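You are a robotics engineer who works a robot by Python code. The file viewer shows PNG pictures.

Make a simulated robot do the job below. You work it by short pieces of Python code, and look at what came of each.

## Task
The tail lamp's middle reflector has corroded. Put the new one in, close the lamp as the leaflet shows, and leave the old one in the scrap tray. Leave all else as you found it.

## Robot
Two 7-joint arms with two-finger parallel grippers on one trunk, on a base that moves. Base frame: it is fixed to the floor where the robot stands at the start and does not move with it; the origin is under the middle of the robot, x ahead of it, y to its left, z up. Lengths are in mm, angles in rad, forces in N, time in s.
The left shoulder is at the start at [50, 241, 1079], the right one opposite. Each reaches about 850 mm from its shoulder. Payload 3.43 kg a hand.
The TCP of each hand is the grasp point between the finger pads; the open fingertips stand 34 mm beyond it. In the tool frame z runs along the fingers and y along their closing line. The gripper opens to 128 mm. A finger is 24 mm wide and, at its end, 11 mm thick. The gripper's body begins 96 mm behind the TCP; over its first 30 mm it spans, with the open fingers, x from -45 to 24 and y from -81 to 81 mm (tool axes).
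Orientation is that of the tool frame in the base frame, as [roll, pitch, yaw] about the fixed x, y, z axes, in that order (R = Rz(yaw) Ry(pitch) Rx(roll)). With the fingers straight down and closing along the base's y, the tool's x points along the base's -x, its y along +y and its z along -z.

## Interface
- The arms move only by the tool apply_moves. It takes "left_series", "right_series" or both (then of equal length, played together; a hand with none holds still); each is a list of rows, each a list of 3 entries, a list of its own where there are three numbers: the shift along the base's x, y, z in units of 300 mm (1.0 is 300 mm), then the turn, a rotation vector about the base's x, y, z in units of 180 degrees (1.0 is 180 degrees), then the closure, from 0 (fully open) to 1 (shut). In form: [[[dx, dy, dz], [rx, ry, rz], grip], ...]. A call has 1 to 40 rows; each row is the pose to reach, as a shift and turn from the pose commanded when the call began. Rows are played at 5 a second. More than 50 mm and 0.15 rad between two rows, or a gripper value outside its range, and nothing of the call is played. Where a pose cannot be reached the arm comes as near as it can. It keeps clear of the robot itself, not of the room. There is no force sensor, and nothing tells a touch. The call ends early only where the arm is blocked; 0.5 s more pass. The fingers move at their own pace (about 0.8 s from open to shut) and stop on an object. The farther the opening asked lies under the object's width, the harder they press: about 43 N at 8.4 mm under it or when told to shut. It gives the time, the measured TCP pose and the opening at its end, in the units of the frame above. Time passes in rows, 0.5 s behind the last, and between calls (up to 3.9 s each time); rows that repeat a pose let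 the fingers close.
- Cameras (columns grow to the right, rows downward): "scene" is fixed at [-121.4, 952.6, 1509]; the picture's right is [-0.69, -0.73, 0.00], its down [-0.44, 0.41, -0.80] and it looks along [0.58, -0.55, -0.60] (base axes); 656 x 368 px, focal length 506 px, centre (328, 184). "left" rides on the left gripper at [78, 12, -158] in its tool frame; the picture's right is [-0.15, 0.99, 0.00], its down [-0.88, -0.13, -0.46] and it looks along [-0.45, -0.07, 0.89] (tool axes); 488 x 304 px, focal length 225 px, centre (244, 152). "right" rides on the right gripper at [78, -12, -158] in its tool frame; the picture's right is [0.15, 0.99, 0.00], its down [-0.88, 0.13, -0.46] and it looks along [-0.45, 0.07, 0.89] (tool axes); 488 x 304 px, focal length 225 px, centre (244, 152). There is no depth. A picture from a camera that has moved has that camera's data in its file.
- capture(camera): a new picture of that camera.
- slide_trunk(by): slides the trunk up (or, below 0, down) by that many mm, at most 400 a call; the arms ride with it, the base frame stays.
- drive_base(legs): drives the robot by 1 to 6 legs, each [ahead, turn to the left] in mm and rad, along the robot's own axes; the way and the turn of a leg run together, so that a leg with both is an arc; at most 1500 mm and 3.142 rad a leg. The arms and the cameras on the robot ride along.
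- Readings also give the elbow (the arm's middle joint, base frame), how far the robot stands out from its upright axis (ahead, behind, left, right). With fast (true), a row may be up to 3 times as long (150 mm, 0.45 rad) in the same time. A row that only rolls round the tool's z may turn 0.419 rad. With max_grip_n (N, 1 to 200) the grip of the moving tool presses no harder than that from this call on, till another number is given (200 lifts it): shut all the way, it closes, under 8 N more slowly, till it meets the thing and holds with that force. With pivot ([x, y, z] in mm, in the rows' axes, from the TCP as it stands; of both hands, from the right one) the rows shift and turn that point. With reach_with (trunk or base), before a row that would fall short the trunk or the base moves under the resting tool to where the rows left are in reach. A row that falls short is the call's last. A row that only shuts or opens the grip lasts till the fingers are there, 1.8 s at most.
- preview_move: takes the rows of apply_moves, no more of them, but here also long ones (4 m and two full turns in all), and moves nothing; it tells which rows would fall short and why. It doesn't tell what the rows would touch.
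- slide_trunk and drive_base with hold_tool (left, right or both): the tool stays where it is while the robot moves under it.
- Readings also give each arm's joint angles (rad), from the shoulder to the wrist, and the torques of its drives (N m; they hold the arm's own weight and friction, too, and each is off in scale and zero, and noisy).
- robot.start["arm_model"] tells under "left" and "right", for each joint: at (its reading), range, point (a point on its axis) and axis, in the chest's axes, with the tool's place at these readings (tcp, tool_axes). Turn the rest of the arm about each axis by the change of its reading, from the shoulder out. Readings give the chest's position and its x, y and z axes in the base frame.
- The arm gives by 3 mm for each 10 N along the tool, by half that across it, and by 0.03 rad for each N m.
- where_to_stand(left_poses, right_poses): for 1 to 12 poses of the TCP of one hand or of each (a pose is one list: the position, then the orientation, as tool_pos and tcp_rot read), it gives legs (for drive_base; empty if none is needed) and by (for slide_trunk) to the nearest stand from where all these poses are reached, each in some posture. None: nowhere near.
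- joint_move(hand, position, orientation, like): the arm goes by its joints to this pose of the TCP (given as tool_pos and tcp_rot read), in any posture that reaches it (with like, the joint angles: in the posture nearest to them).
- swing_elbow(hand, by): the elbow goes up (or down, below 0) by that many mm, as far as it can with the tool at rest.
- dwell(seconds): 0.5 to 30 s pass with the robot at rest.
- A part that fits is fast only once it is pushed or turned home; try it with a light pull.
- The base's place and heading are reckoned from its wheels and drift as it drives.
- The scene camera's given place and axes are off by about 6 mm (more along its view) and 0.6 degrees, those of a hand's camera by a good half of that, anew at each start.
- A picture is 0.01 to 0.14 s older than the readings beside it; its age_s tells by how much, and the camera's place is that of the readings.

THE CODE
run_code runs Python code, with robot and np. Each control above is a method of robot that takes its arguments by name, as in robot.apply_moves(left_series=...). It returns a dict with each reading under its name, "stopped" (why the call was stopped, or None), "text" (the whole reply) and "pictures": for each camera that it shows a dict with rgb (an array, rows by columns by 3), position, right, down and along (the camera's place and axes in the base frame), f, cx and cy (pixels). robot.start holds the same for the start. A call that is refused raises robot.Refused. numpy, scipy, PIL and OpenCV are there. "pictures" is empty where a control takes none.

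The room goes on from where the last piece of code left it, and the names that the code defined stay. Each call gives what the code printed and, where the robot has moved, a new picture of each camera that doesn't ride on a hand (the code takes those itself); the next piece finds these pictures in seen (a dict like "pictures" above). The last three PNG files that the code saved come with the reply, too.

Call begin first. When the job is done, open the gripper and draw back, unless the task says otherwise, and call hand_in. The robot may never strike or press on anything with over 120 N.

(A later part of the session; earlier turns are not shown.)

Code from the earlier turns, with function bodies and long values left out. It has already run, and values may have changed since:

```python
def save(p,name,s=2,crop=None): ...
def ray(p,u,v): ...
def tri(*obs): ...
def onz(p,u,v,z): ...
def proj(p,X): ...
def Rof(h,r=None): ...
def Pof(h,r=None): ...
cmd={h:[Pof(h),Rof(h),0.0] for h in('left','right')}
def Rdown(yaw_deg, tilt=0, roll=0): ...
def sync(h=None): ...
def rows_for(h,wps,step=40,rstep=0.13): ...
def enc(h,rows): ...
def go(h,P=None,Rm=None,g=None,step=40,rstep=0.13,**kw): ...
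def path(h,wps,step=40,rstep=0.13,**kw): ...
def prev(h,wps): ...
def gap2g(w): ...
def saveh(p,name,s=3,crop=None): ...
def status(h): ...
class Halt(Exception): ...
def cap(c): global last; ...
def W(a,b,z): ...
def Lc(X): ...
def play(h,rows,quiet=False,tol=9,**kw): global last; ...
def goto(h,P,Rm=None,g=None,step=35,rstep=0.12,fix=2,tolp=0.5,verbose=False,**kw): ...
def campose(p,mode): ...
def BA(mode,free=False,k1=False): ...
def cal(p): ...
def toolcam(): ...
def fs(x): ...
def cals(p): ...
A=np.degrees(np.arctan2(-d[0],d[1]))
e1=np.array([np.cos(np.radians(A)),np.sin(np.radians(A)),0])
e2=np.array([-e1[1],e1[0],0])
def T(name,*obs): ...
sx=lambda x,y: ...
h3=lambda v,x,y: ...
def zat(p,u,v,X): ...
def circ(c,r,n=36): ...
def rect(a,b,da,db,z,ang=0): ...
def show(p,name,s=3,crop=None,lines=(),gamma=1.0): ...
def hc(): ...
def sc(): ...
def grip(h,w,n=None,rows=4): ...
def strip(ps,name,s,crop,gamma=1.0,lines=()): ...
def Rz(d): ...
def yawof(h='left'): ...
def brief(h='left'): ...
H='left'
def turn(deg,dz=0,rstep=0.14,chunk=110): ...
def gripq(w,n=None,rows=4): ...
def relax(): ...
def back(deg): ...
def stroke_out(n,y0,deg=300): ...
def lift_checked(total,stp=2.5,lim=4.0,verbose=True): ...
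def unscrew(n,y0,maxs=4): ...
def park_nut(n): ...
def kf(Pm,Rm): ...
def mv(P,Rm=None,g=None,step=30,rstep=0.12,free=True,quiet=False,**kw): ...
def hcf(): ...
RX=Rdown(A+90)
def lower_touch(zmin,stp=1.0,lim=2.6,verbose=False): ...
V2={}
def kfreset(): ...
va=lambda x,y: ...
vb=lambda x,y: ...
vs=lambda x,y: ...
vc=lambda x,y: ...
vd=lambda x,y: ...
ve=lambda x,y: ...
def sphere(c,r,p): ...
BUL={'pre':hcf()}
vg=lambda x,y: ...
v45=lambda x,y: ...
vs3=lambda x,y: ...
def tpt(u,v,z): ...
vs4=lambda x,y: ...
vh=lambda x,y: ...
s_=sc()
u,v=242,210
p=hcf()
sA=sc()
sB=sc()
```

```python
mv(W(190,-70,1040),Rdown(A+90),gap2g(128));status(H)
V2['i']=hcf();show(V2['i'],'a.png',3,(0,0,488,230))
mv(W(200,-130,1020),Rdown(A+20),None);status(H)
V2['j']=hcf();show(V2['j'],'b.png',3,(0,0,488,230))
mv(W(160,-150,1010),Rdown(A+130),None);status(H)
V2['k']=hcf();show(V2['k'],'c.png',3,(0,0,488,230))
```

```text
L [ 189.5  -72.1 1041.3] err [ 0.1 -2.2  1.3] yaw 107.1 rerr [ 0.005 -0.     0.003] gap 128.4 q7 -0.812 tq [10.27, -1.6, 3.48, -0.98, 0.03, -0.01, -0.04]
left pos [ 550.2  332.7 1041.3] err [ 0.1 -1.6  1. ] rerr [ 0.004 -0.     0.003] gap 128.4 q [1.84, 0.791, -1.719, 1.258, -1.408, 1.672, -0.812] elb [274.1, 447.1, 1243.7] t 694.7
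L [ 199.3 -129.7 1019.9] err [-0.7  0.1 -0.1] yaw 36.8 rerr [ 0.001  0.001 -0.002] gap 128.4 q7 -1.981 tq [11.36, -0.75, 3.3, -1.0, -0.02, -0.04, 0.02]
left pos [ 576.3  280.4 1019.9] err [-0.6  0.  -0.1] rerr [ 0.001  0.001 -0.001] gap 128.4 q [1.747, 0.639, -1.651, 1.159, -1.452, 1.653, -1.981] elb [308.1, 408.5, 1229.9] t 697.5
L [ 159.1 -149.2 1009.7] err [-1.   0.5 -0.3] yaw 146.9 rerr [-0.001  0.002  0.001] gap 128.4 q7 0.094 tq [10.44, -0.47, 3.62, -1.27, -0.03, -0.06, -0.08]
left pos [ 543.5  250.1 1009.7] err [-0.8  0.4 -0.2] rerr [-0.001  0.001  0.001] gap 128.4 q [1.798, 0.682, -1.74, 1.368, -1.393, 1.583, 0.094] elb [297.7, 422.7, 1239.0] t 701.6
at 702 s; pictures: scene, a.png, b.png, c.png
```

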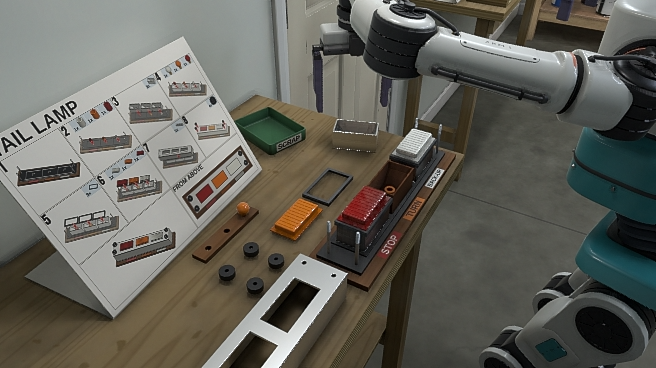

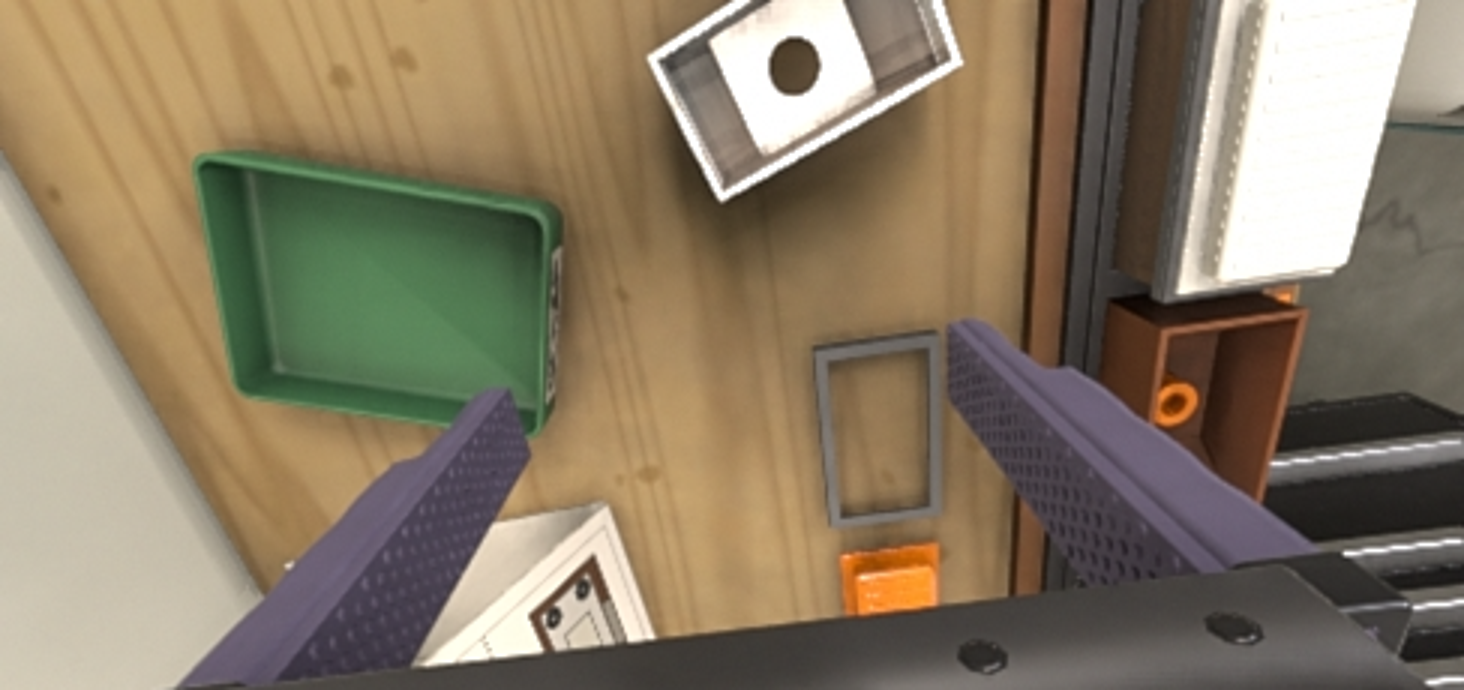

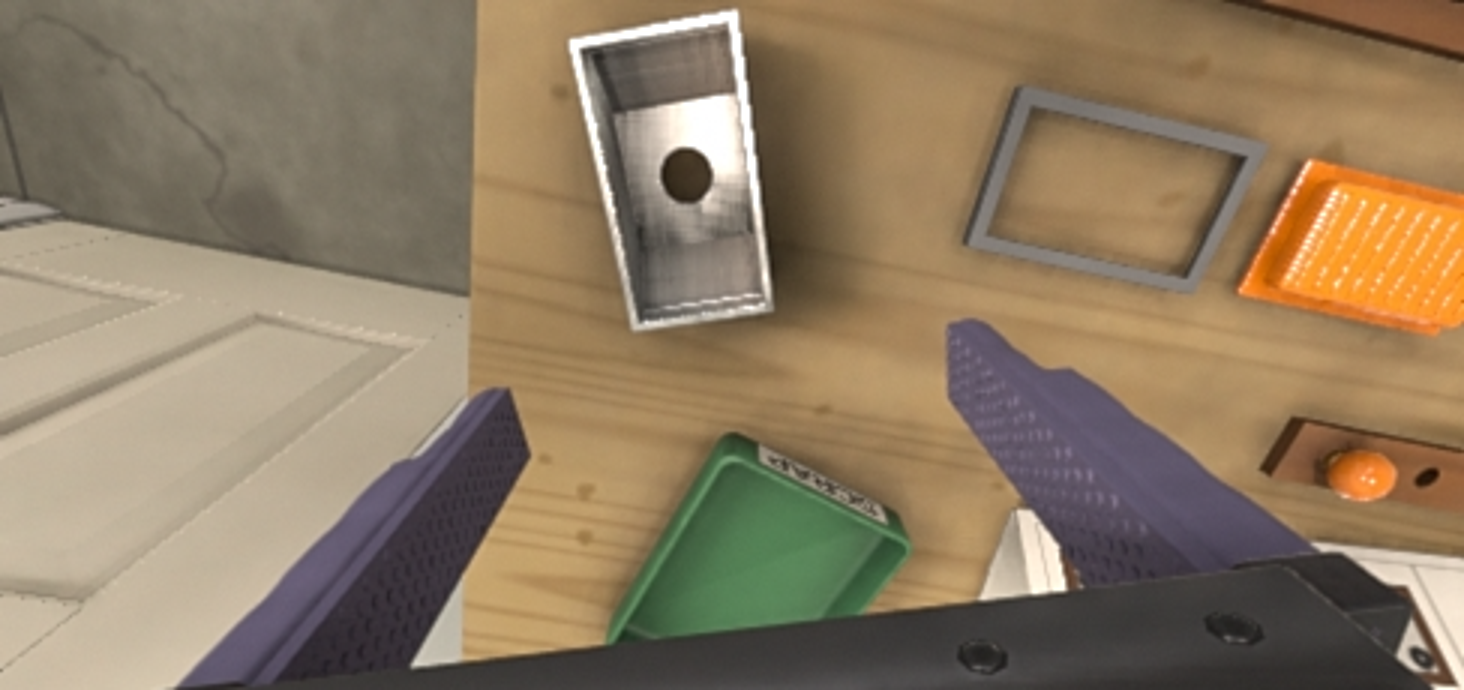

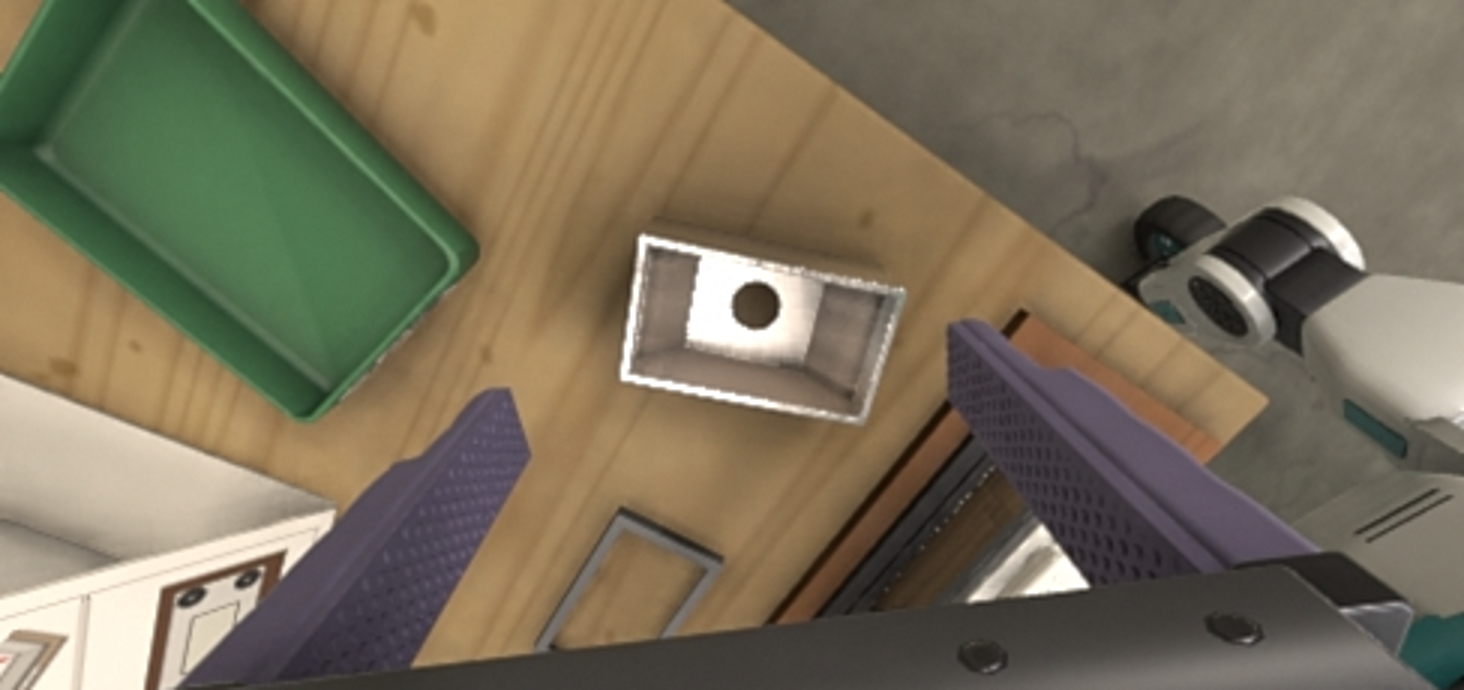

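```python
vi=lambda x,y:(V2['i'],x/3,y/3);vj=lambda x,y:(V2['j'],x/3,y/3);vk=lambda x,y:(V2['k'],x/3,y/3)
q1=T('r1',vj(569,41),vk(907,289));q2=T('r2',vi(964,63),vj(737,10),vk(863,424));q3=T('r3',vi(722,203),vj(773,310),vk(621,380));q4=T('r4',vi(647,57),vj(633,331),vk(641,235))
T('hole',vi(795,66),vj(686,175),vk(756,305))
X=T('tray near right',vi(553,207),vj(724,452),vk(463,258));T('tray near left',vi(538,436),vj(910,550),vk(303,421))
for q in((193,152),(236,395),(553,203),(538,438)): print('rim',Lc(onz(*vi(*q),X[2])))
for q in((250,173),(279,372)): print('floor',Lc(onz(*vi(*q),882)))
for q in ((42,153),(333,388)): print('floor',Lc(onz(*vk(*q),882)))
print('leaf corner',Lc(onz(*vk(334,512),880)))
```

```text
r1 [ 116.3 -198.1  924.7] [0.4, 0.4]
r2 [  97.5 -147.5  923.8] [1.0, 0.6, 0.5]
r3 [ 186.7 -115.4  925.6] [0.9, 0.7, 0.5]
r4 [ 204.9 -165.6  925.8] [0.6, 0.5, 0.5]
hole [ 151.3 -157.   881.6] [0.6, 0.5, 0.3]
tray near right [ 255.7 -121.3  909.7] [2.0, 0.9, 1.3]
tray near left [288.4 -25.4 910.5] [1.5, 1.1, 0.9]
rim [ 385.1 -160.9  909.7]
rim [416.6 -64.2 909.7]
rim [ 253.2 -122.6  909.7]
rim [287.6 -23.3 909.7]
floor [ 385.2 -151.3  882. ]
floor [413.3 -64.7 882. ]
floor [413.8 -65.5 882. ]
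floor [291.8 -28.3 882. ]
leaf corner [273.   37.2 880. ]
at 702 s; pictures: none, as the robot has not moved
```

```python
TIL=22
Rg=Rdown(A+90,TIL);Rt=Rdown(A-17,TIL)
ut=np.cos(np.radians(-17))*e1+np.sin(np.radians(-17))*e2
Pg=W(-0.5,-8,953);Ptr=W(334,-92.5,935)-8*ut
prev(H,[(W(0,0,1020),RX,None),(Pg+[0,0,60],Rg,None),(Pg,Rg,None),(Pg+[0,0,85],Rg,None),(W(180,-40,1038),Rdown(A+30,TIL),None),(Ptr+[0,0,80],Rt,None),(Ptr,Rt,None)])
mv(W(0,0,1015),RX,gap2g(72));status(H)
mv(W(-0.5,0,990),RX,None,step=8);REF={'p990':hcf()}
mv(W(-0.5,0,953),RX,None,step=6);REF['pre']=hcf()
gripq(0,15,6);brief();REF['held']=hc();REF['P0']=cmd[H][0].copy();REF['R0']=cmd[H][1].copy();REF['s0']=sc()
gripq(72,None,4)
strip([REF['p990'],REF['pre'],REF['held']],'a.png',3.3,(170,20,320,220),0.6,[rect(-0.5,0,54,95,945.5)])
```

```text
every row is in reach
L [   1.9    1.4 1014.7] err [ 1.4  1.9 -0.3] yaw 106.9 rerr [-0.002 -0.     0.   ] gap 91.9 q7 -0.501 tq [4.88, -3.82, 3.45, -0.86, -0.04, -0.1, -0.05]
left pos [ 349.3  348.6 1014.7] err [ 1.   1.4 -0.2] rerr [-0.002 -0.     0.   ] gap 91.9 q [1.888, 1.389, -1.686, 2.157, -1.41, 1.702, -0.501] elb [122.9, 542.7, 1204.3] t 704.3
L [-1.600e+00 -1.000e-01  9.892e+02] err [-1.  -0.4 -0.8] yaw 106.9 rerr [-0.003  0.004  0.   ] gap 74.0 q7 -0.501 tq [4.87, -3.69, 3.36, -0.71, 0.03, -0.06, -0.01]
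L [-5.000e-01  6.000e-01  9.514e+02] err [-0.1  0.6 -1.6] yaw 106.8 rerr [ 0.007  0.001 -0.001] gap 73.9 q7 -0.492 tq [4.77, -2.14, 3.47, 0.23, 0.04, -0.03, 0.03]
L [-6.000e-01  5.000e-01  9.515e+02] err [-0.2  0.3 -1.2] yaw 106.7 rerr [ 0.002  0.    -0.002] gap 53.5 q7 -0.492 tq [5.16, -1.94, 3.1, -0.05, 0.01, -0.05, -0.03]
at 712 s; pictures: scene, a.png
```

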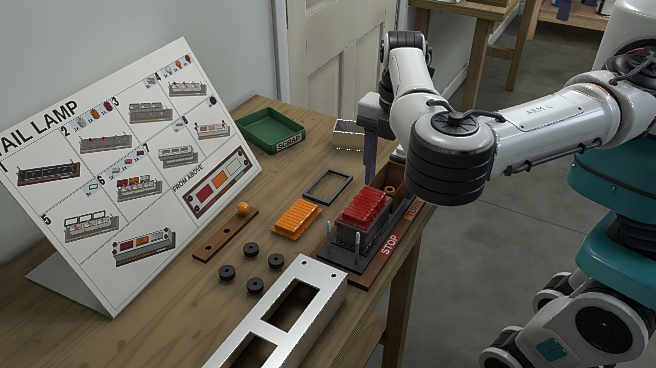

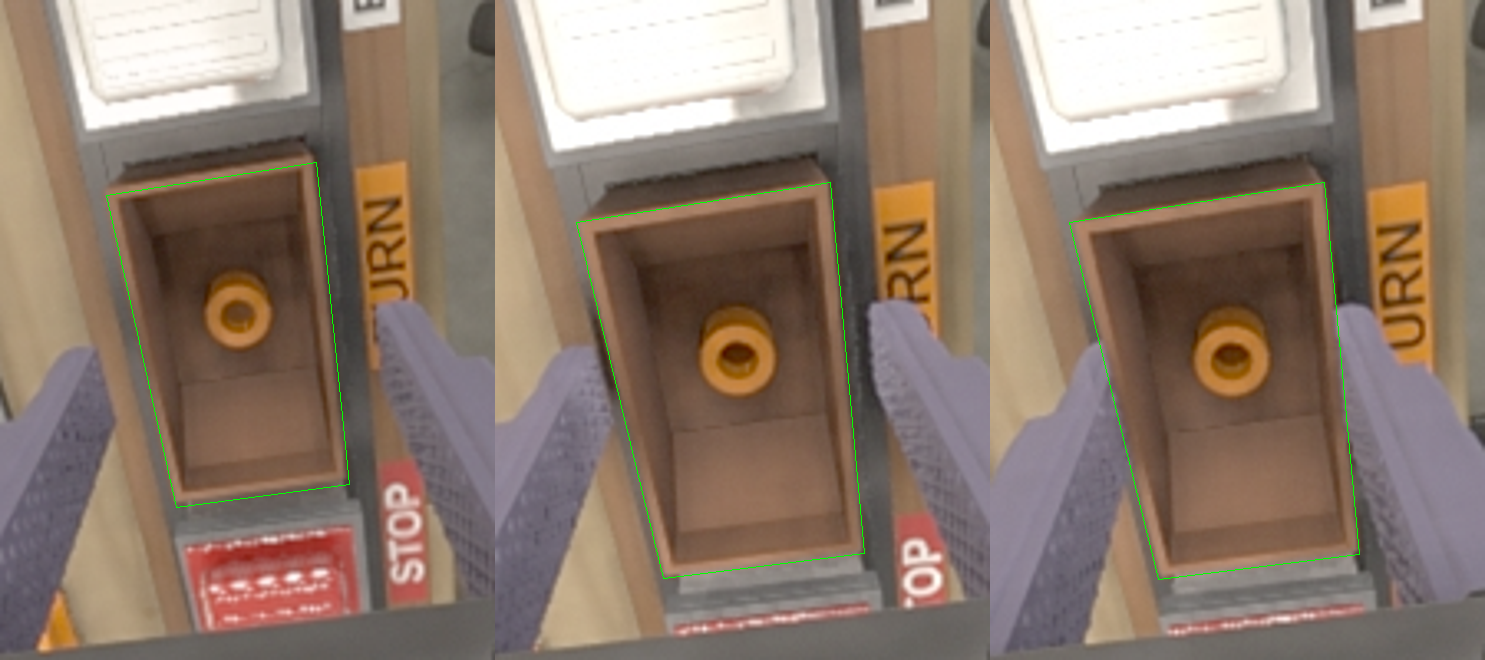

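```python
mv(W(-0.5,0,990),RX,None,step=10)
last=robot.swing_elbow(hand='left',by=50)
mv(Pg+[0,0,37],Rg,None,step=10)
mv(Pg,Rg,None,step=6);status(H)
gripq(0,30,6);brief();pA=hc();sA=sc()
ok=lift_checked(10,1.0,lim=4.5)
pB=hc();sB=sc()
strip([pA,pB],'a.png',3.3,(150,0,340,220),0.6)
strip([sA,sB],'b.png',7,(345,130,445,230),0.7)
```

```text
L [-3.000e-01 -1.100e+00  9.936e+02] err [ 0.5 -1.   3.6] yaw 106.8 rerr [ 0.004 -0.    -0.001] gap 71.7 q7 -0.489 tq [5.27, -3.22, 3.16, -0.84, 0.02, -0.04, -0.04]
L [-4.000e-01 -8.800e+00  9.904e+02] err [ 0.3 -0.7  0.4] yaw 106.9 rerr [ 0.004 -0.001 -0.   ] gap 71.7 q7 -0.246 tq [6.95, -4.55, 2.68, -1.37, -0.17, 0.26, 0.02]
L [ -1.9  -6.1 952.6] err [-1.9  1.4 -0.4] yaw 107.0 rerr [-0.001 -0.006  0.   ] gap 71.7 q7 -0.208 tq [6.48, -3.15, 2.76, -0.54, -0.13, 0.18, 0.04]
left pos [347.9 340.3 952.6] err [-1.5  1.1 -0.3] rerr [-0.001 -0.005  0.   ] gap 71.7 q [2.053, 1.007, -2.19, 2.157, -1.555, 1.639, -0.208] elb [209.8, 494.4, 1257.7] t 717.8
L [ -2.4  -7.6 951.6] err [-1.6 -0.4 -1.3] yaw 107.0 rerr [ 0.001 -0.001  0.002] gap 53.2 q7 -0.209 tq [6.91, -4.25, 2.84, -0.81, -0.05, 0.25, 0.0]
L [ -1.6  -8.1 952.8] err [-0.7 -0.7 -1.1] yaw 107.0 rerr [ 0.001 -0.001  0.002] gap 53.2 q7 -0.209 tq [7.32, -3.82, 3.11, -0.42, -0.06, 0.37, -0.05]
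L [ -1.8  -6.8 953.5] err [-1.2  0.5 -1.4] yaw 107.0 rerr [ 0.001 -0.001  0.001] gap 53.2 q7 -0.211 tq [7.39, -3.28, 3.13, -0.62, -0.04, 0.34, -0.04]
L [ -1.7  -7.7 955. ] err [-0.9 -0.3 -0.9] yaw 106.9 rerr [ 0.007 -0.002 -0.001] gap 53.2 q7 -0.206 tq [6.83, -4.59, 3.03, -0.19, 0.23, 0.16, 0.03]
L [-3.000e-01 -6.800e+00  9.548e+02] err [ 0.2  0.9 -2.1] yaw 106.9 rerr [ 0.004 -0.001 -0.001] gap 53.2 q7 -0.209 tq [7.61, -3.37, 3.25, -0.81, 0.15, 0.25, -0.08]
L [ -2.5  -8.8 955.9] err [-1.3 -1.6 -2. ] yaw 107.1 rerr [ 0.008 -0.     0.002] gap 53.2 q7 -0.206 tq [7.19, -4.99, 3.4, -0.79, 0.27, 0.01, -0.02]
L [ -1.2  -8.7 957.4] err [-0.1 -1.1 -1.5] yaw 107.1 rerr [0.005 0.001 0.003] gap 53.2 q7 -0.211 tq [7.9, -3.75, 3.86, -0.84, 0.08, -0.04, -0.06]
L [-8.000e-01 -6.600e+00  9.595e+02] err [-0.3  1.  -0.4] yaw 106.9 rerr [ 0.006 -0.002 -0.   ] gap 53.2 q7 -0.211 tq [7.05, -3.77, 3.36, -0.21, 0.31, 0.06, -0.08]
L [-3.000e-01 -6.600e+00  9.599e+02] err [ 0.1  1.1 -1. ] yaw 107.1 rerr [0.004 0.001 0.004] gap 53.2 q7 -0.213 tq [6.94, -5.18, 3.79, -0.73, 0.04, 0.01, -0.08]
L [-6.000e-01 -8.400e+00  9.607e+02] err [ 0.4 -0.7 -1.2] yaw 107.0 rerr [0.004 0.001 0.002] gap 53.2 q7 -0.215 tq [7.71, -4.64, 3.61, -0.92, 0.0, -0.07, -0.02]
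L [ -1.4  -7.7 961.4] err [-0.6 -0.3 -1.5] yaw 106.9 rerr [0.004 0.001 0.001] gap 53.2 q7 -0.22 tq [7.55, -3.46, 3.31, -0.9, -0.09, 0.25, -0.02]
at 726 s; pictures: scene, a.png, b.png
```

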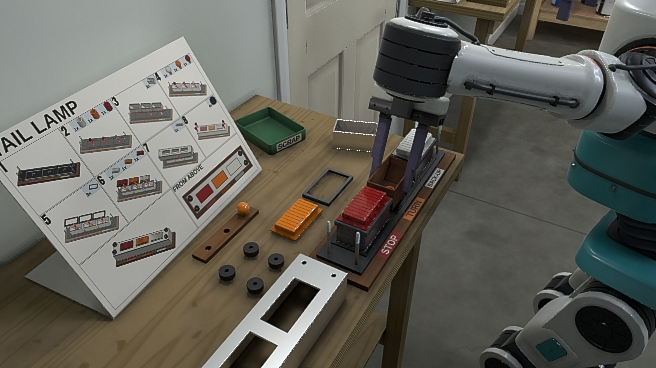

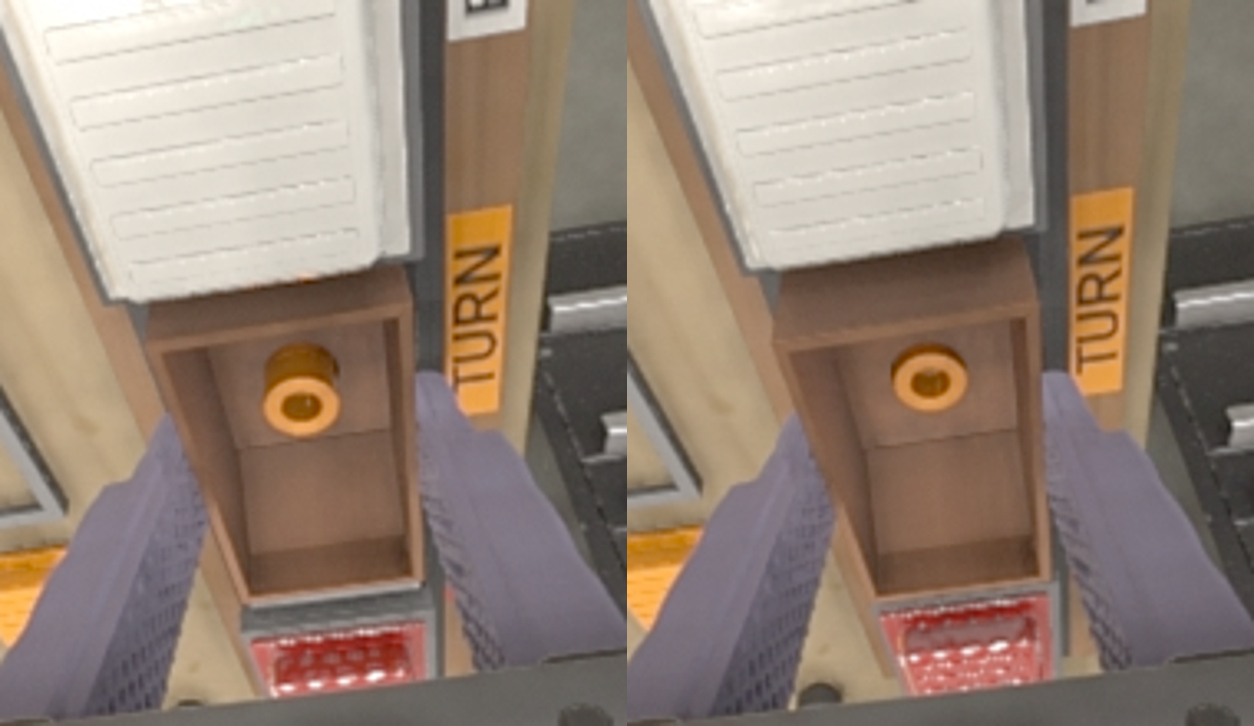

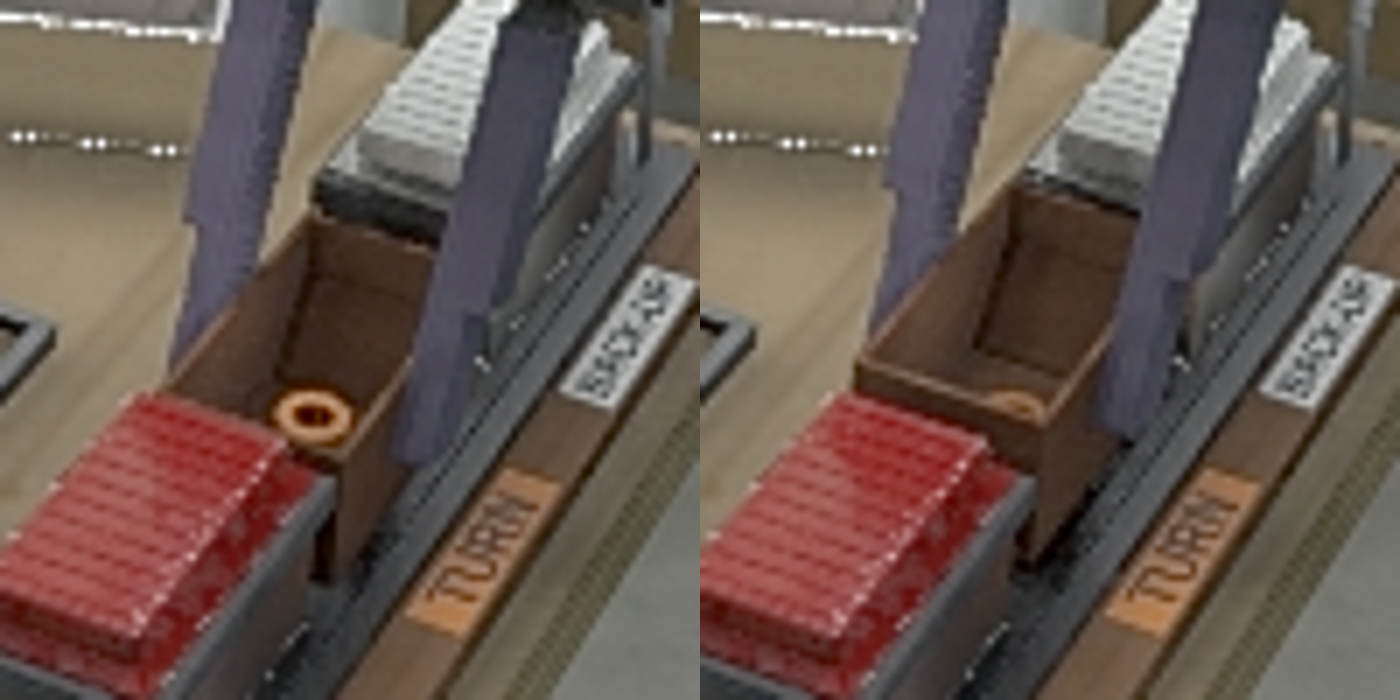

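```python
ok=lift_checked(12,2.0,lim=4.5);pA=hc()
assert ok
mv(cmd[H][0]+[0,0,20],None,None,step=4);pB=hc()
mv(cmd[H][0]+[0,0,45],None,None,step=6);pC=hc();sB=sc()
strip([pA,pB,pC],'a.png',2.6,(150,0,340,220),0.6)
strip([sB],'b.png',8,(335,100,455,240),0.6)
```

```text
L [-7.000e-01 -8.000e+00  9.642e+02] err [ 0.2 -0.3 -0.7] yaw 107.1 rerr [ 0.005 -0.001  0.002] gap 53.2 q7 -0.22 tq [7.45, -3.22, 3.05, -0.91, -0.02, 0.34, -0.08]
L [ -1.2  -8.  965.1] err [-0.3 -0.5 -1.8] yaw 107.1 rerr [ 0.005 -0.001  0.002] gap 53.2 q7 -0.223 tq [7.07, -3.47, 3.13, -0.91, -0.06, 0.29, -0.06]
L [ -1.   -8.3 967.6] err [-0.  -0.7 -1.3] yaw 107.1 rerr [0.004 0.001 0.003] gap 53.2 q7 -0.225 tq [7.12, -4.54, 3.15, -1.19, -0.08, 0.3, -0.02]
L [ 2.000e-01 -7.400e+00  9.709e+02] err [ 0.9  0.5 -0. ] yaw 107.1 rerr [ 0.005 -0.001  0.002] gap 53.2 q7 -0.227 tq [7.25, -3.69, 3.32, -0.9, -0.04, 0.37, -0.04]
L [-4.000e-01 -8.700e+00  9.719e+02] err [ 0.7 -0.9 -1. ] yaw 106.9 rerr [ 0.005 -0.001  0.   ] gap 53.2 q7 -0.225 tq [7.31, -3.42, 3.01, -0.94, -0.14, 0.33, 0.02]
L [-6.00e-01 -7.70e+00  9.73e+02] err [ 0.2  0.  -1.9] yaw 107.1 rerr [ 0.005 -0.001  0.002] gap 53.2 q7 -0.227 tq [7.35, -3.58, 2.9, -0.95, -0.13, 0.35, -0.04]
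L [-2.000e-01 -8.000e+00  9.933e+02] err [ 0.7 -0.2 -1.6] yaw 107.1 rerr [0.004 0.001 0.003] gap 53.2 q7 -0.246 tq [7.39, -4.38, 3.0, -1.31, -0.07, 0.35, -0.07]
L [ 6.0000e-01 -8.3000e+00  1.0389e+03] err [ 1.4 -0.2 -0.7] yaw 107.1 rerr [0.004 0.001 0.002] gap 53.2 q7 -0.286 tq [6.76, -5.59, 2.98, -2.09, -0.15, 0.32, 0.01]
at 733 s; pictures: scene, a.png, b.png
```

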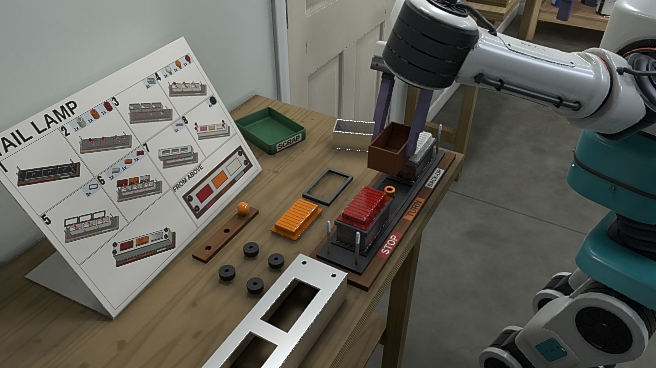

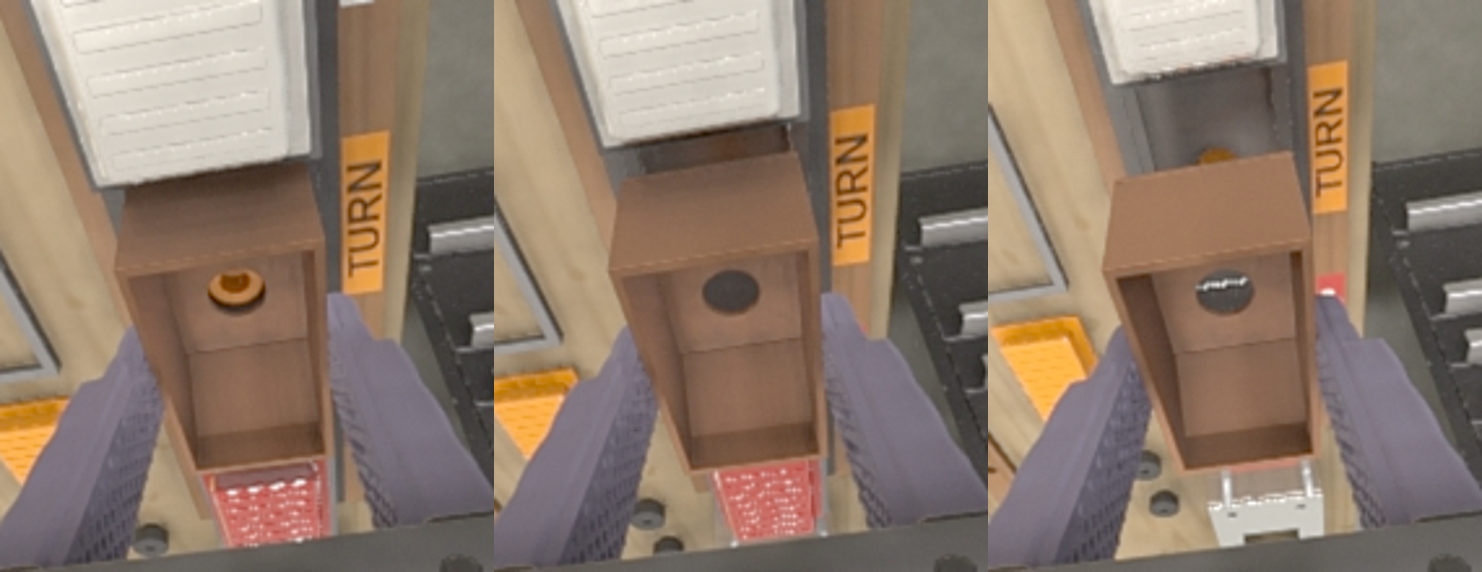

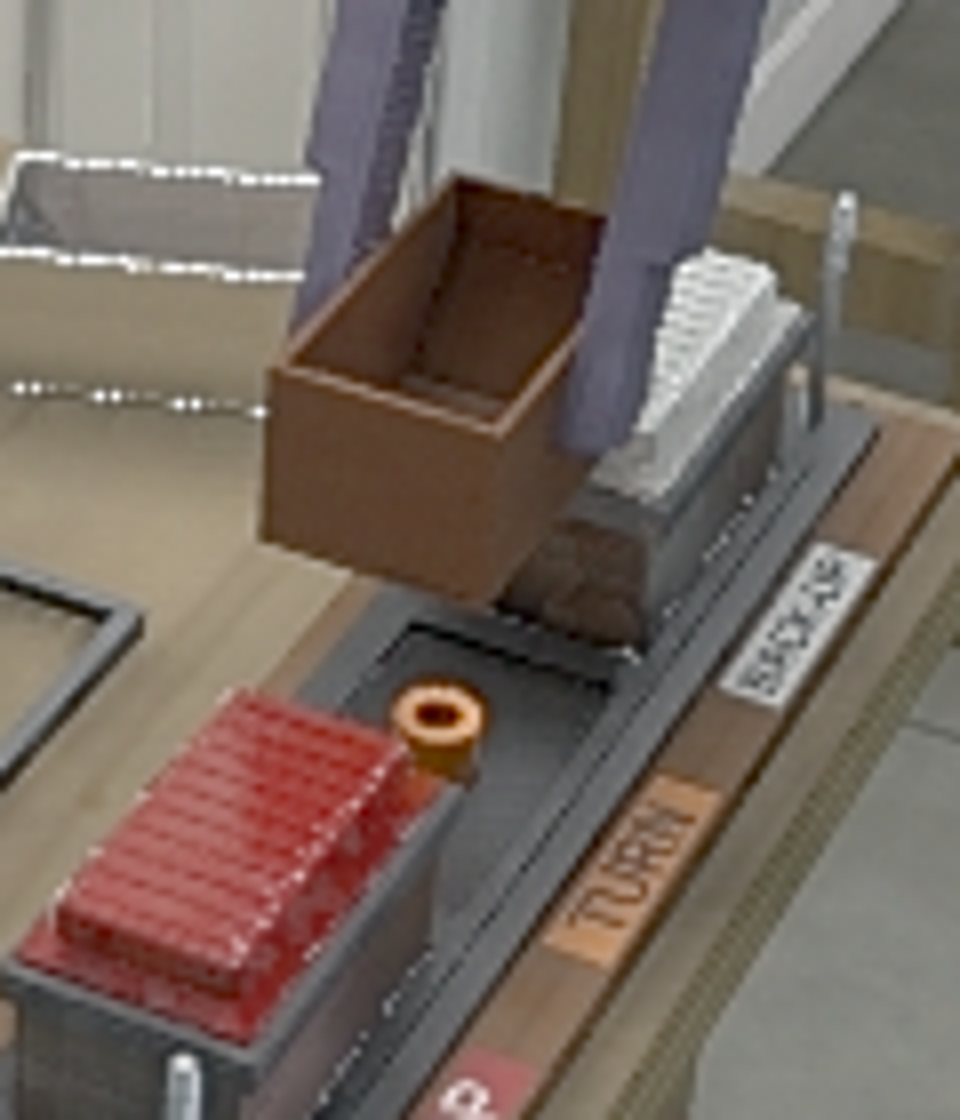

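```python
mv(W(170,-55,1038),Rdown(A+30,TIL),None,step=20)
mv(Ptr+[0,0,80],Rt,None,step=20)
mv(Ptr+[0,0,45],Rt,None,step=10);status(H)
p=hcf();show(p,'a.png',4,(110,0,380,220),[rect(335.5,-93,137,103,910,-17),rect(334,-92.5,95,54,972,-17)],gamma=0.7)
s_=sc();show(s_,'b.png',7,(215,60,335,170),gamma=0.7)
```

```text
L [ 169.8  -55.2 1039.3] err [-0.2 -0.3  1.3] yaw 46.8 rerr [-0.002 -0.002 -0.002] gap 53.2 q7 -1.529 tq [9.02, -3.67, 3.91, -1.7, -0.53, -0.04, 0.02]
L [ 324.8  -90.9 1014.2] err [-1.3 -1.2 -0.8] yaw 0.1 rerr [ 0.005 -0.     0.006] gap 53.2 q7 -2.843 tq [12.49, -0.97, 2.94, -1.2, -0.11, -0.37, -0.01]
L [325.3 -90.4 981.4] err [-1.  -0.5  1.4] yaw -0.5 rerr [ 0.004  0.003 -0.004] gap 53.2 q7 -2.847 tq [12.14, -0.45, 3.12, -1.33, -0.15, -0.37, -0.02]
left pos [685.4 354.6 981.4] err [-0.8 -0.4  1.1] rerr [ 0.004  0.003 -0.004] gap 53.2 q [1.733, 0.661, -1.873, 0.96, -1.463, 1.114, -2.847] elb [304.3, 417.9, 1221.9] t 739.5
at 740 s; pictures: scene, a.png, b.png
```

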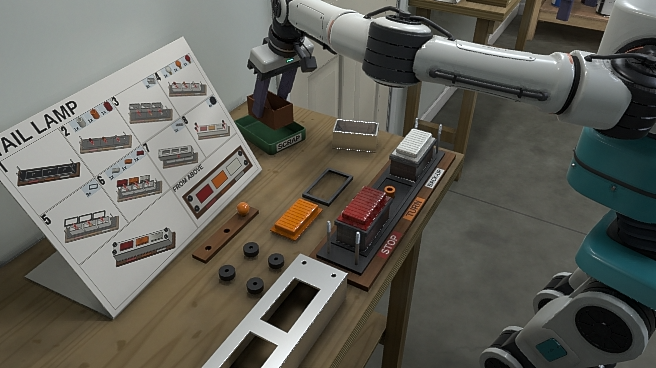

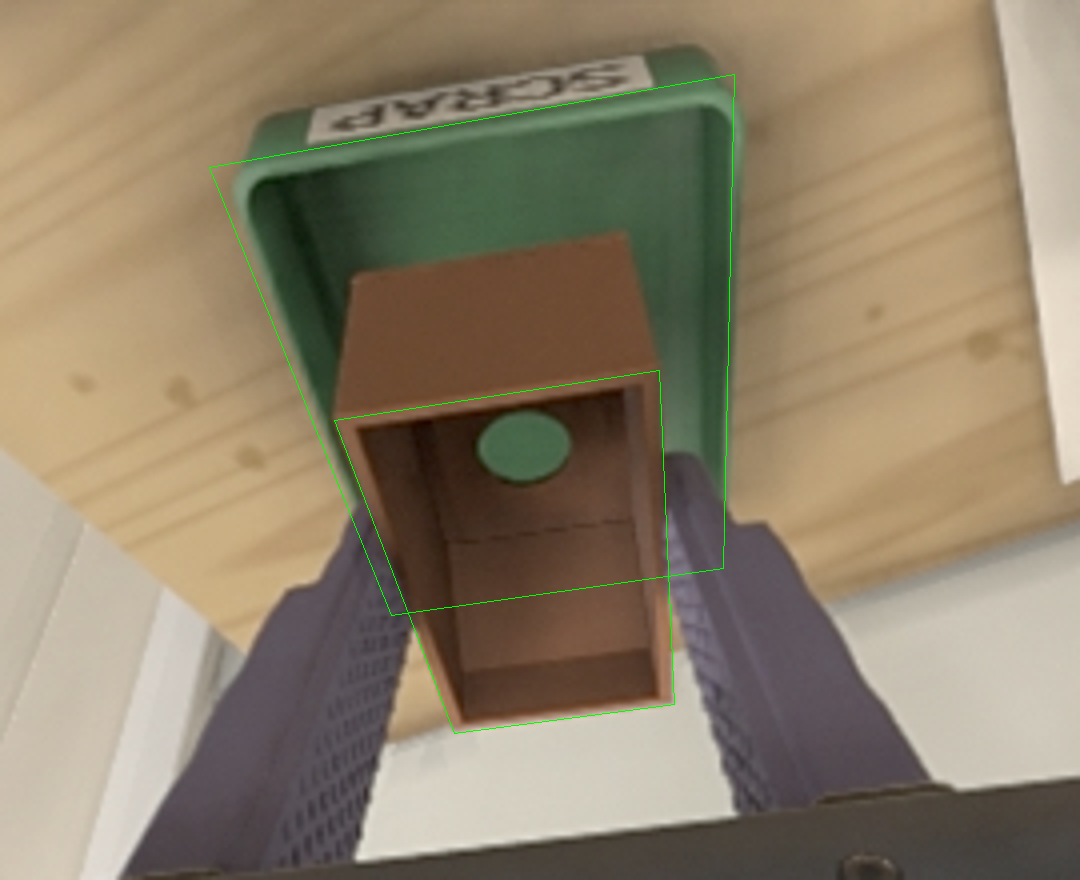

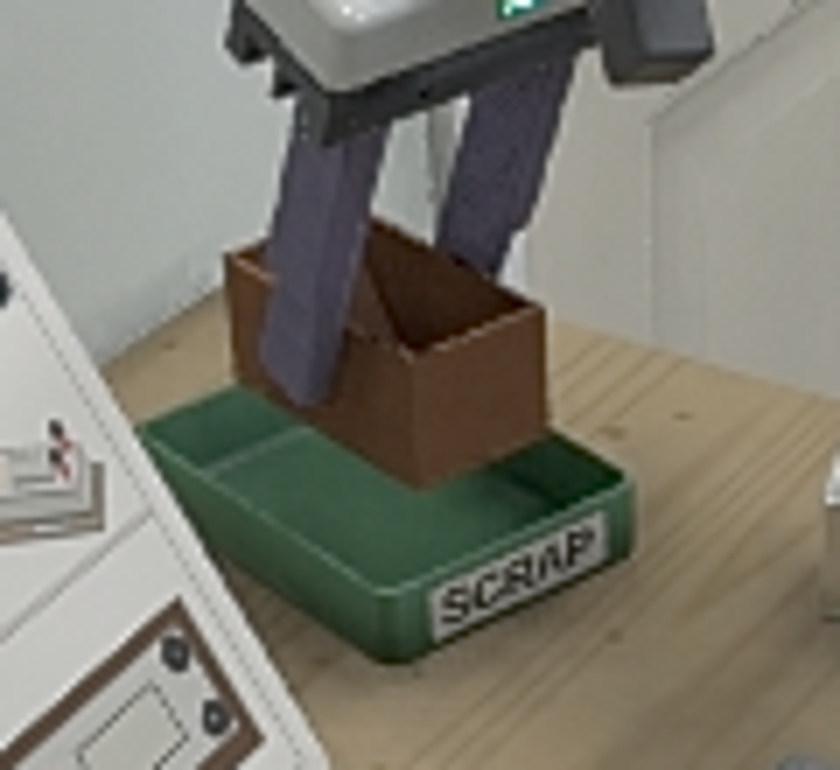

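```python
Ptr2=Ptr+Rt@np.array([0,2.5,0])
mv(Ptr2+[0,0,8],Rt,None,step=6)
lower_touch(928,verbose=True,lim=2.4)
go(H,cmd[H][0]+[0,0,1.5],quiet=True)
gripq(66,None,6);brief()
mv(cmd[H][0]+[0,0,45]-10*ut,None,None,step=8)
p=hcf();show(p,'a.png',4,(110,0,380,220),gamma=0.7)
mv(W(250,-90,1030),Rdown(A+10,10),None,step=15)
s_=sc();show(s_,'b.png',7,(215,60,335,170),gamma=0.7)
```

```text
L [326.8 -88.3 939.9] err [-0.1 -0.6 -3.1] yaw -0.5 rerr [ 0.004  0.003 -0.004] gap 53.2 q7 -2.84 tq [12.98, 0.04, 3.05, -1.65, -0.17, -0.31, -0.05]
L [326.9 -88.1 940.2] err [-0.1 -0.3 -1.1] yaw -0.5 rerr [ 0.002  0.003 -0.005] gap 53.2 q7 -2.84 tq [12.63, -0.13, 3.12, -1.87, -0.11, -0.31, -0.04]
L [326.4 -87.8 939.1] err [-0.7 -0.1 -1.2] yaw -0.3 rerr [ 0.003 -0.    -0.001] gap 53.2 q7 -2.845 tq [12.34, -1.21, 3.08, -1.56, -0.16, -0.37, -0.03]
L [325.8 -87.7 938.3] err [-1.3 -0.2 -1. ] yaw -0.3 rerr [ 0.003 -0.    -0.001] gap 53.2 q7 -2.841 tq [11.94, -1.16, 3.33, -1.8, -0.06, -0.31, -0.1]
L [325.8 -87.8 938. ] err [-1.2 -0.3 -0.3] yaw -0.4 rerr [ 0.002  0.001 -0.003] gap 53.2 q7 -2.841 tq [12.1, -1.49, 2.91, -1.97, -0.07, -0.39, -0.07]
L [326.3 -87.6 937.1] err [-0.8  0.  -0.2] yaw -0.4 rerr [ 0.002  0.001 -0.003] gap 53.2 q7 -2.841 tq [12.48, -0.87, 2.91, -1.65, -0.18, -0.4, -0.01]
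L [326.6 -87.1 936.5] err [-0.7  0.6  0.2] yaw -0.3 rerr [ 0.001 -0.    -0.001] gap 53.2 q7 -2.847 tq [11.65, 0.11, 2.53, -1.31, -0.12, -0.17, -0.02]
L [326.2 -86.6 936.4] err [-1.2  1.   1.1] yaw -0.1 rerr [-0.001 -0.     0.   ] gap 53.2 q7 -2.848 tq [10.36, -0.17, 2.32, -0.85, 0.03, -0.2, -0.05]
L [326.3 -86.6 936.4] err [-1.1  1.   2.1] yaw -0.1 rerr [-0.001 -0.     0.   ] gap 53.2 q7 -2.848 tq [9.93, -2.05, 2.04, -0.91, -0.04, -0.33, 0.01]
L [326.4 -86.6 936.4] err [-1.   1.   3.1] yaw -0.2 rerr [-0.003 -0.    -0.002] gap 53.2 q7 -2.852 tq [9.98, 0.09, 2.17, -1.66, -0.13, -0.23, -0.06]
touch at 936.4 cmd 933.3
L [326.7 -85.4 932.5] err [-1.1  2.3 -2.3] yaw -0.2 rerr [-0.003 -0.    -0.002] gap 66.4 q7 -2.85 tq [11.99, -0.16, 2.94, -1.68, -0.11, -0.3, -0.04]
L [316.1 -85.  979.8] err [-1.3 -0.4 -0. ] yaw -0.2 rerr [-0.001 -0.    -0.001] gap 66.4 q7 -2.812 tq [11.28, -1.79, 3.25, -1.9, -0.06, -0.28, -0.1]
L [ 251.5  -89.3 1030.2] err [1.2 1.1 0.2] yaw 27.0 rerr [-0.001  0.     0.002] gap 66.4 q7 -2.262 tq [11.07, -2.43, 3.24, -2.52, -0.08, -0.06, -0.06]
at 751 s; pictures: scene, a.png, b.png
```

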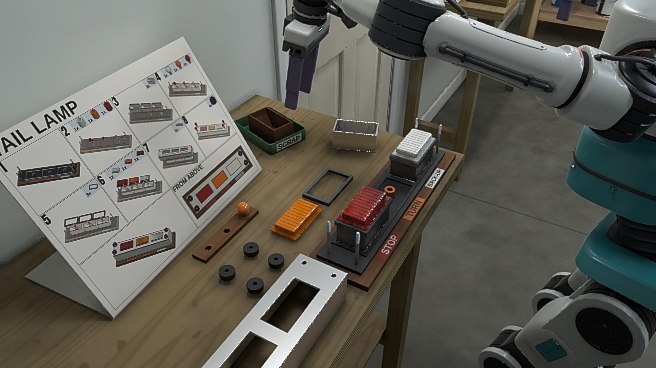

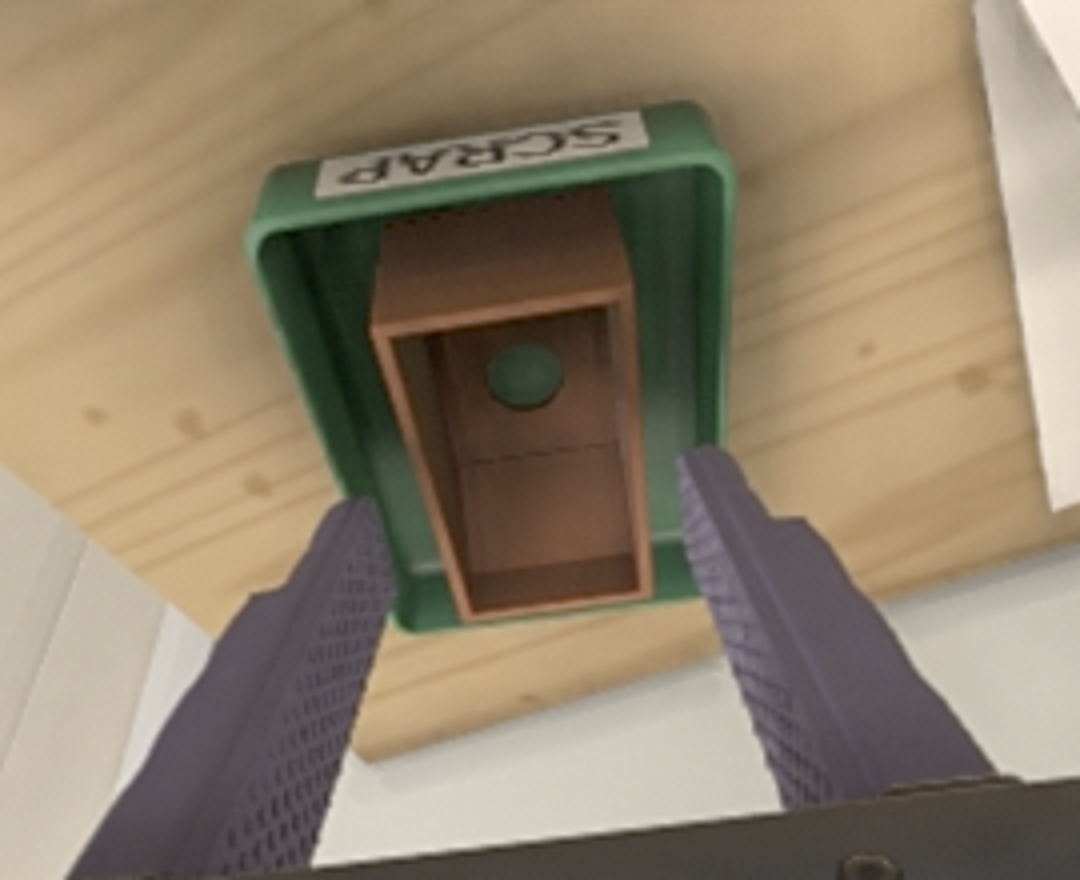

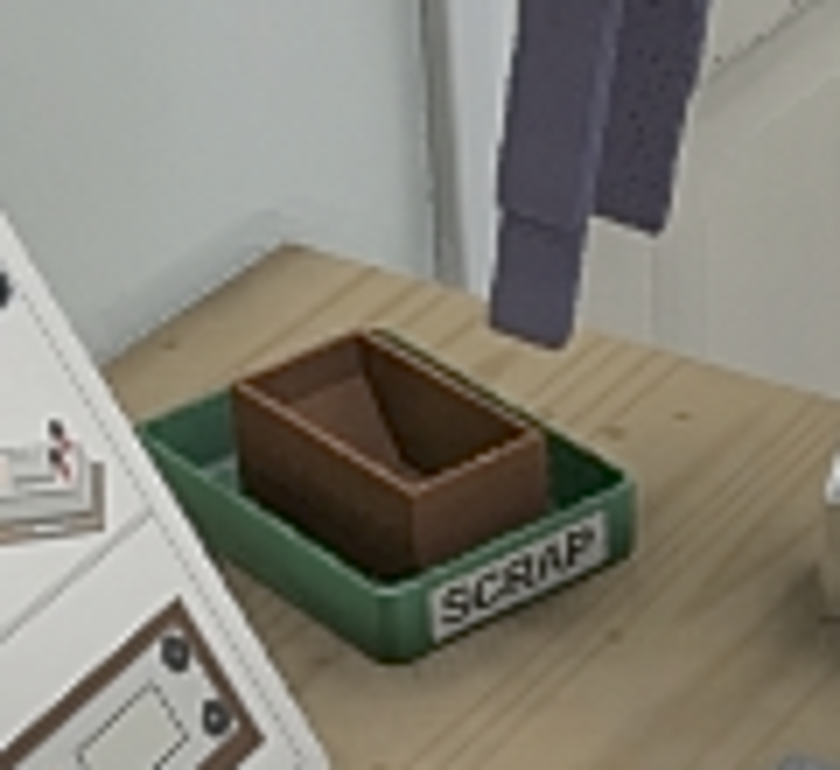

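```python
gripq(74,40,4)
mv(W(-0.5,20,1005),RX,None);V2['l']=hcf();show(V2['l'],'a.png',6,(160,0,330,180),[rect(-0.5,0,54,95,902),circ(W(-0.5,0,917),10.5)],gamma=0.5)
mv(W(-0.5,20,1030),RX,None)
RN=Rdown(A+20)
mv(W(151.3,-156.7,1010),RN,None)
mv(W(151.3,-156.7,970),RN,None,step=10)
V2['m']=p=hcf();show(p,'b.png',5,(160,20,330,210),[rect(151.3,-156.7,95,54,925,20)],gamma=1.2)
```

```text
L [4.0000e-01 2.1000e+01 1.0064e+03] err [0.6 1.2 1.4] yaw 107.0 rerr [-0.001  0.     0.002] gap 74.1 q7 -0.569 tq [5.17, -8.02, 3.19, -1.04, 0.05, -0.01, -0.02]
L [3.000e-01 1.840e+01 1.031e+03] err [ 1.3 -1.3  1. ] yaw 107.0 rerr [-0.003 -0.     0.002] gap 74.1 q7 -0.56 tq [4.36, -8.35, 2.92, -1.21, -0.04, -0.1, -0.08]
L [ 149.7 -157.6 1008.9] err [-1.3 -1.4 -1.1] yaw 36.9 rerr [0.003 0.002 0.   ] gap 74.1 q7 -1.803 tq [10.14, -1.99, 3.45, -2.31, -0.06, -0.07, 0.05]
L [ 151.8 -157.   970.2] err [ 0.5 -0.2  0.2] yaw 36.9 rerr [0.005 0.001 0.001] gap 74.1 q7 -1.794 tq [10.71, -1.31, 3.25, -1.47, -0.01, -0.08, -0.04]
at 761 s; pictures: scene, a.png, b.png
```

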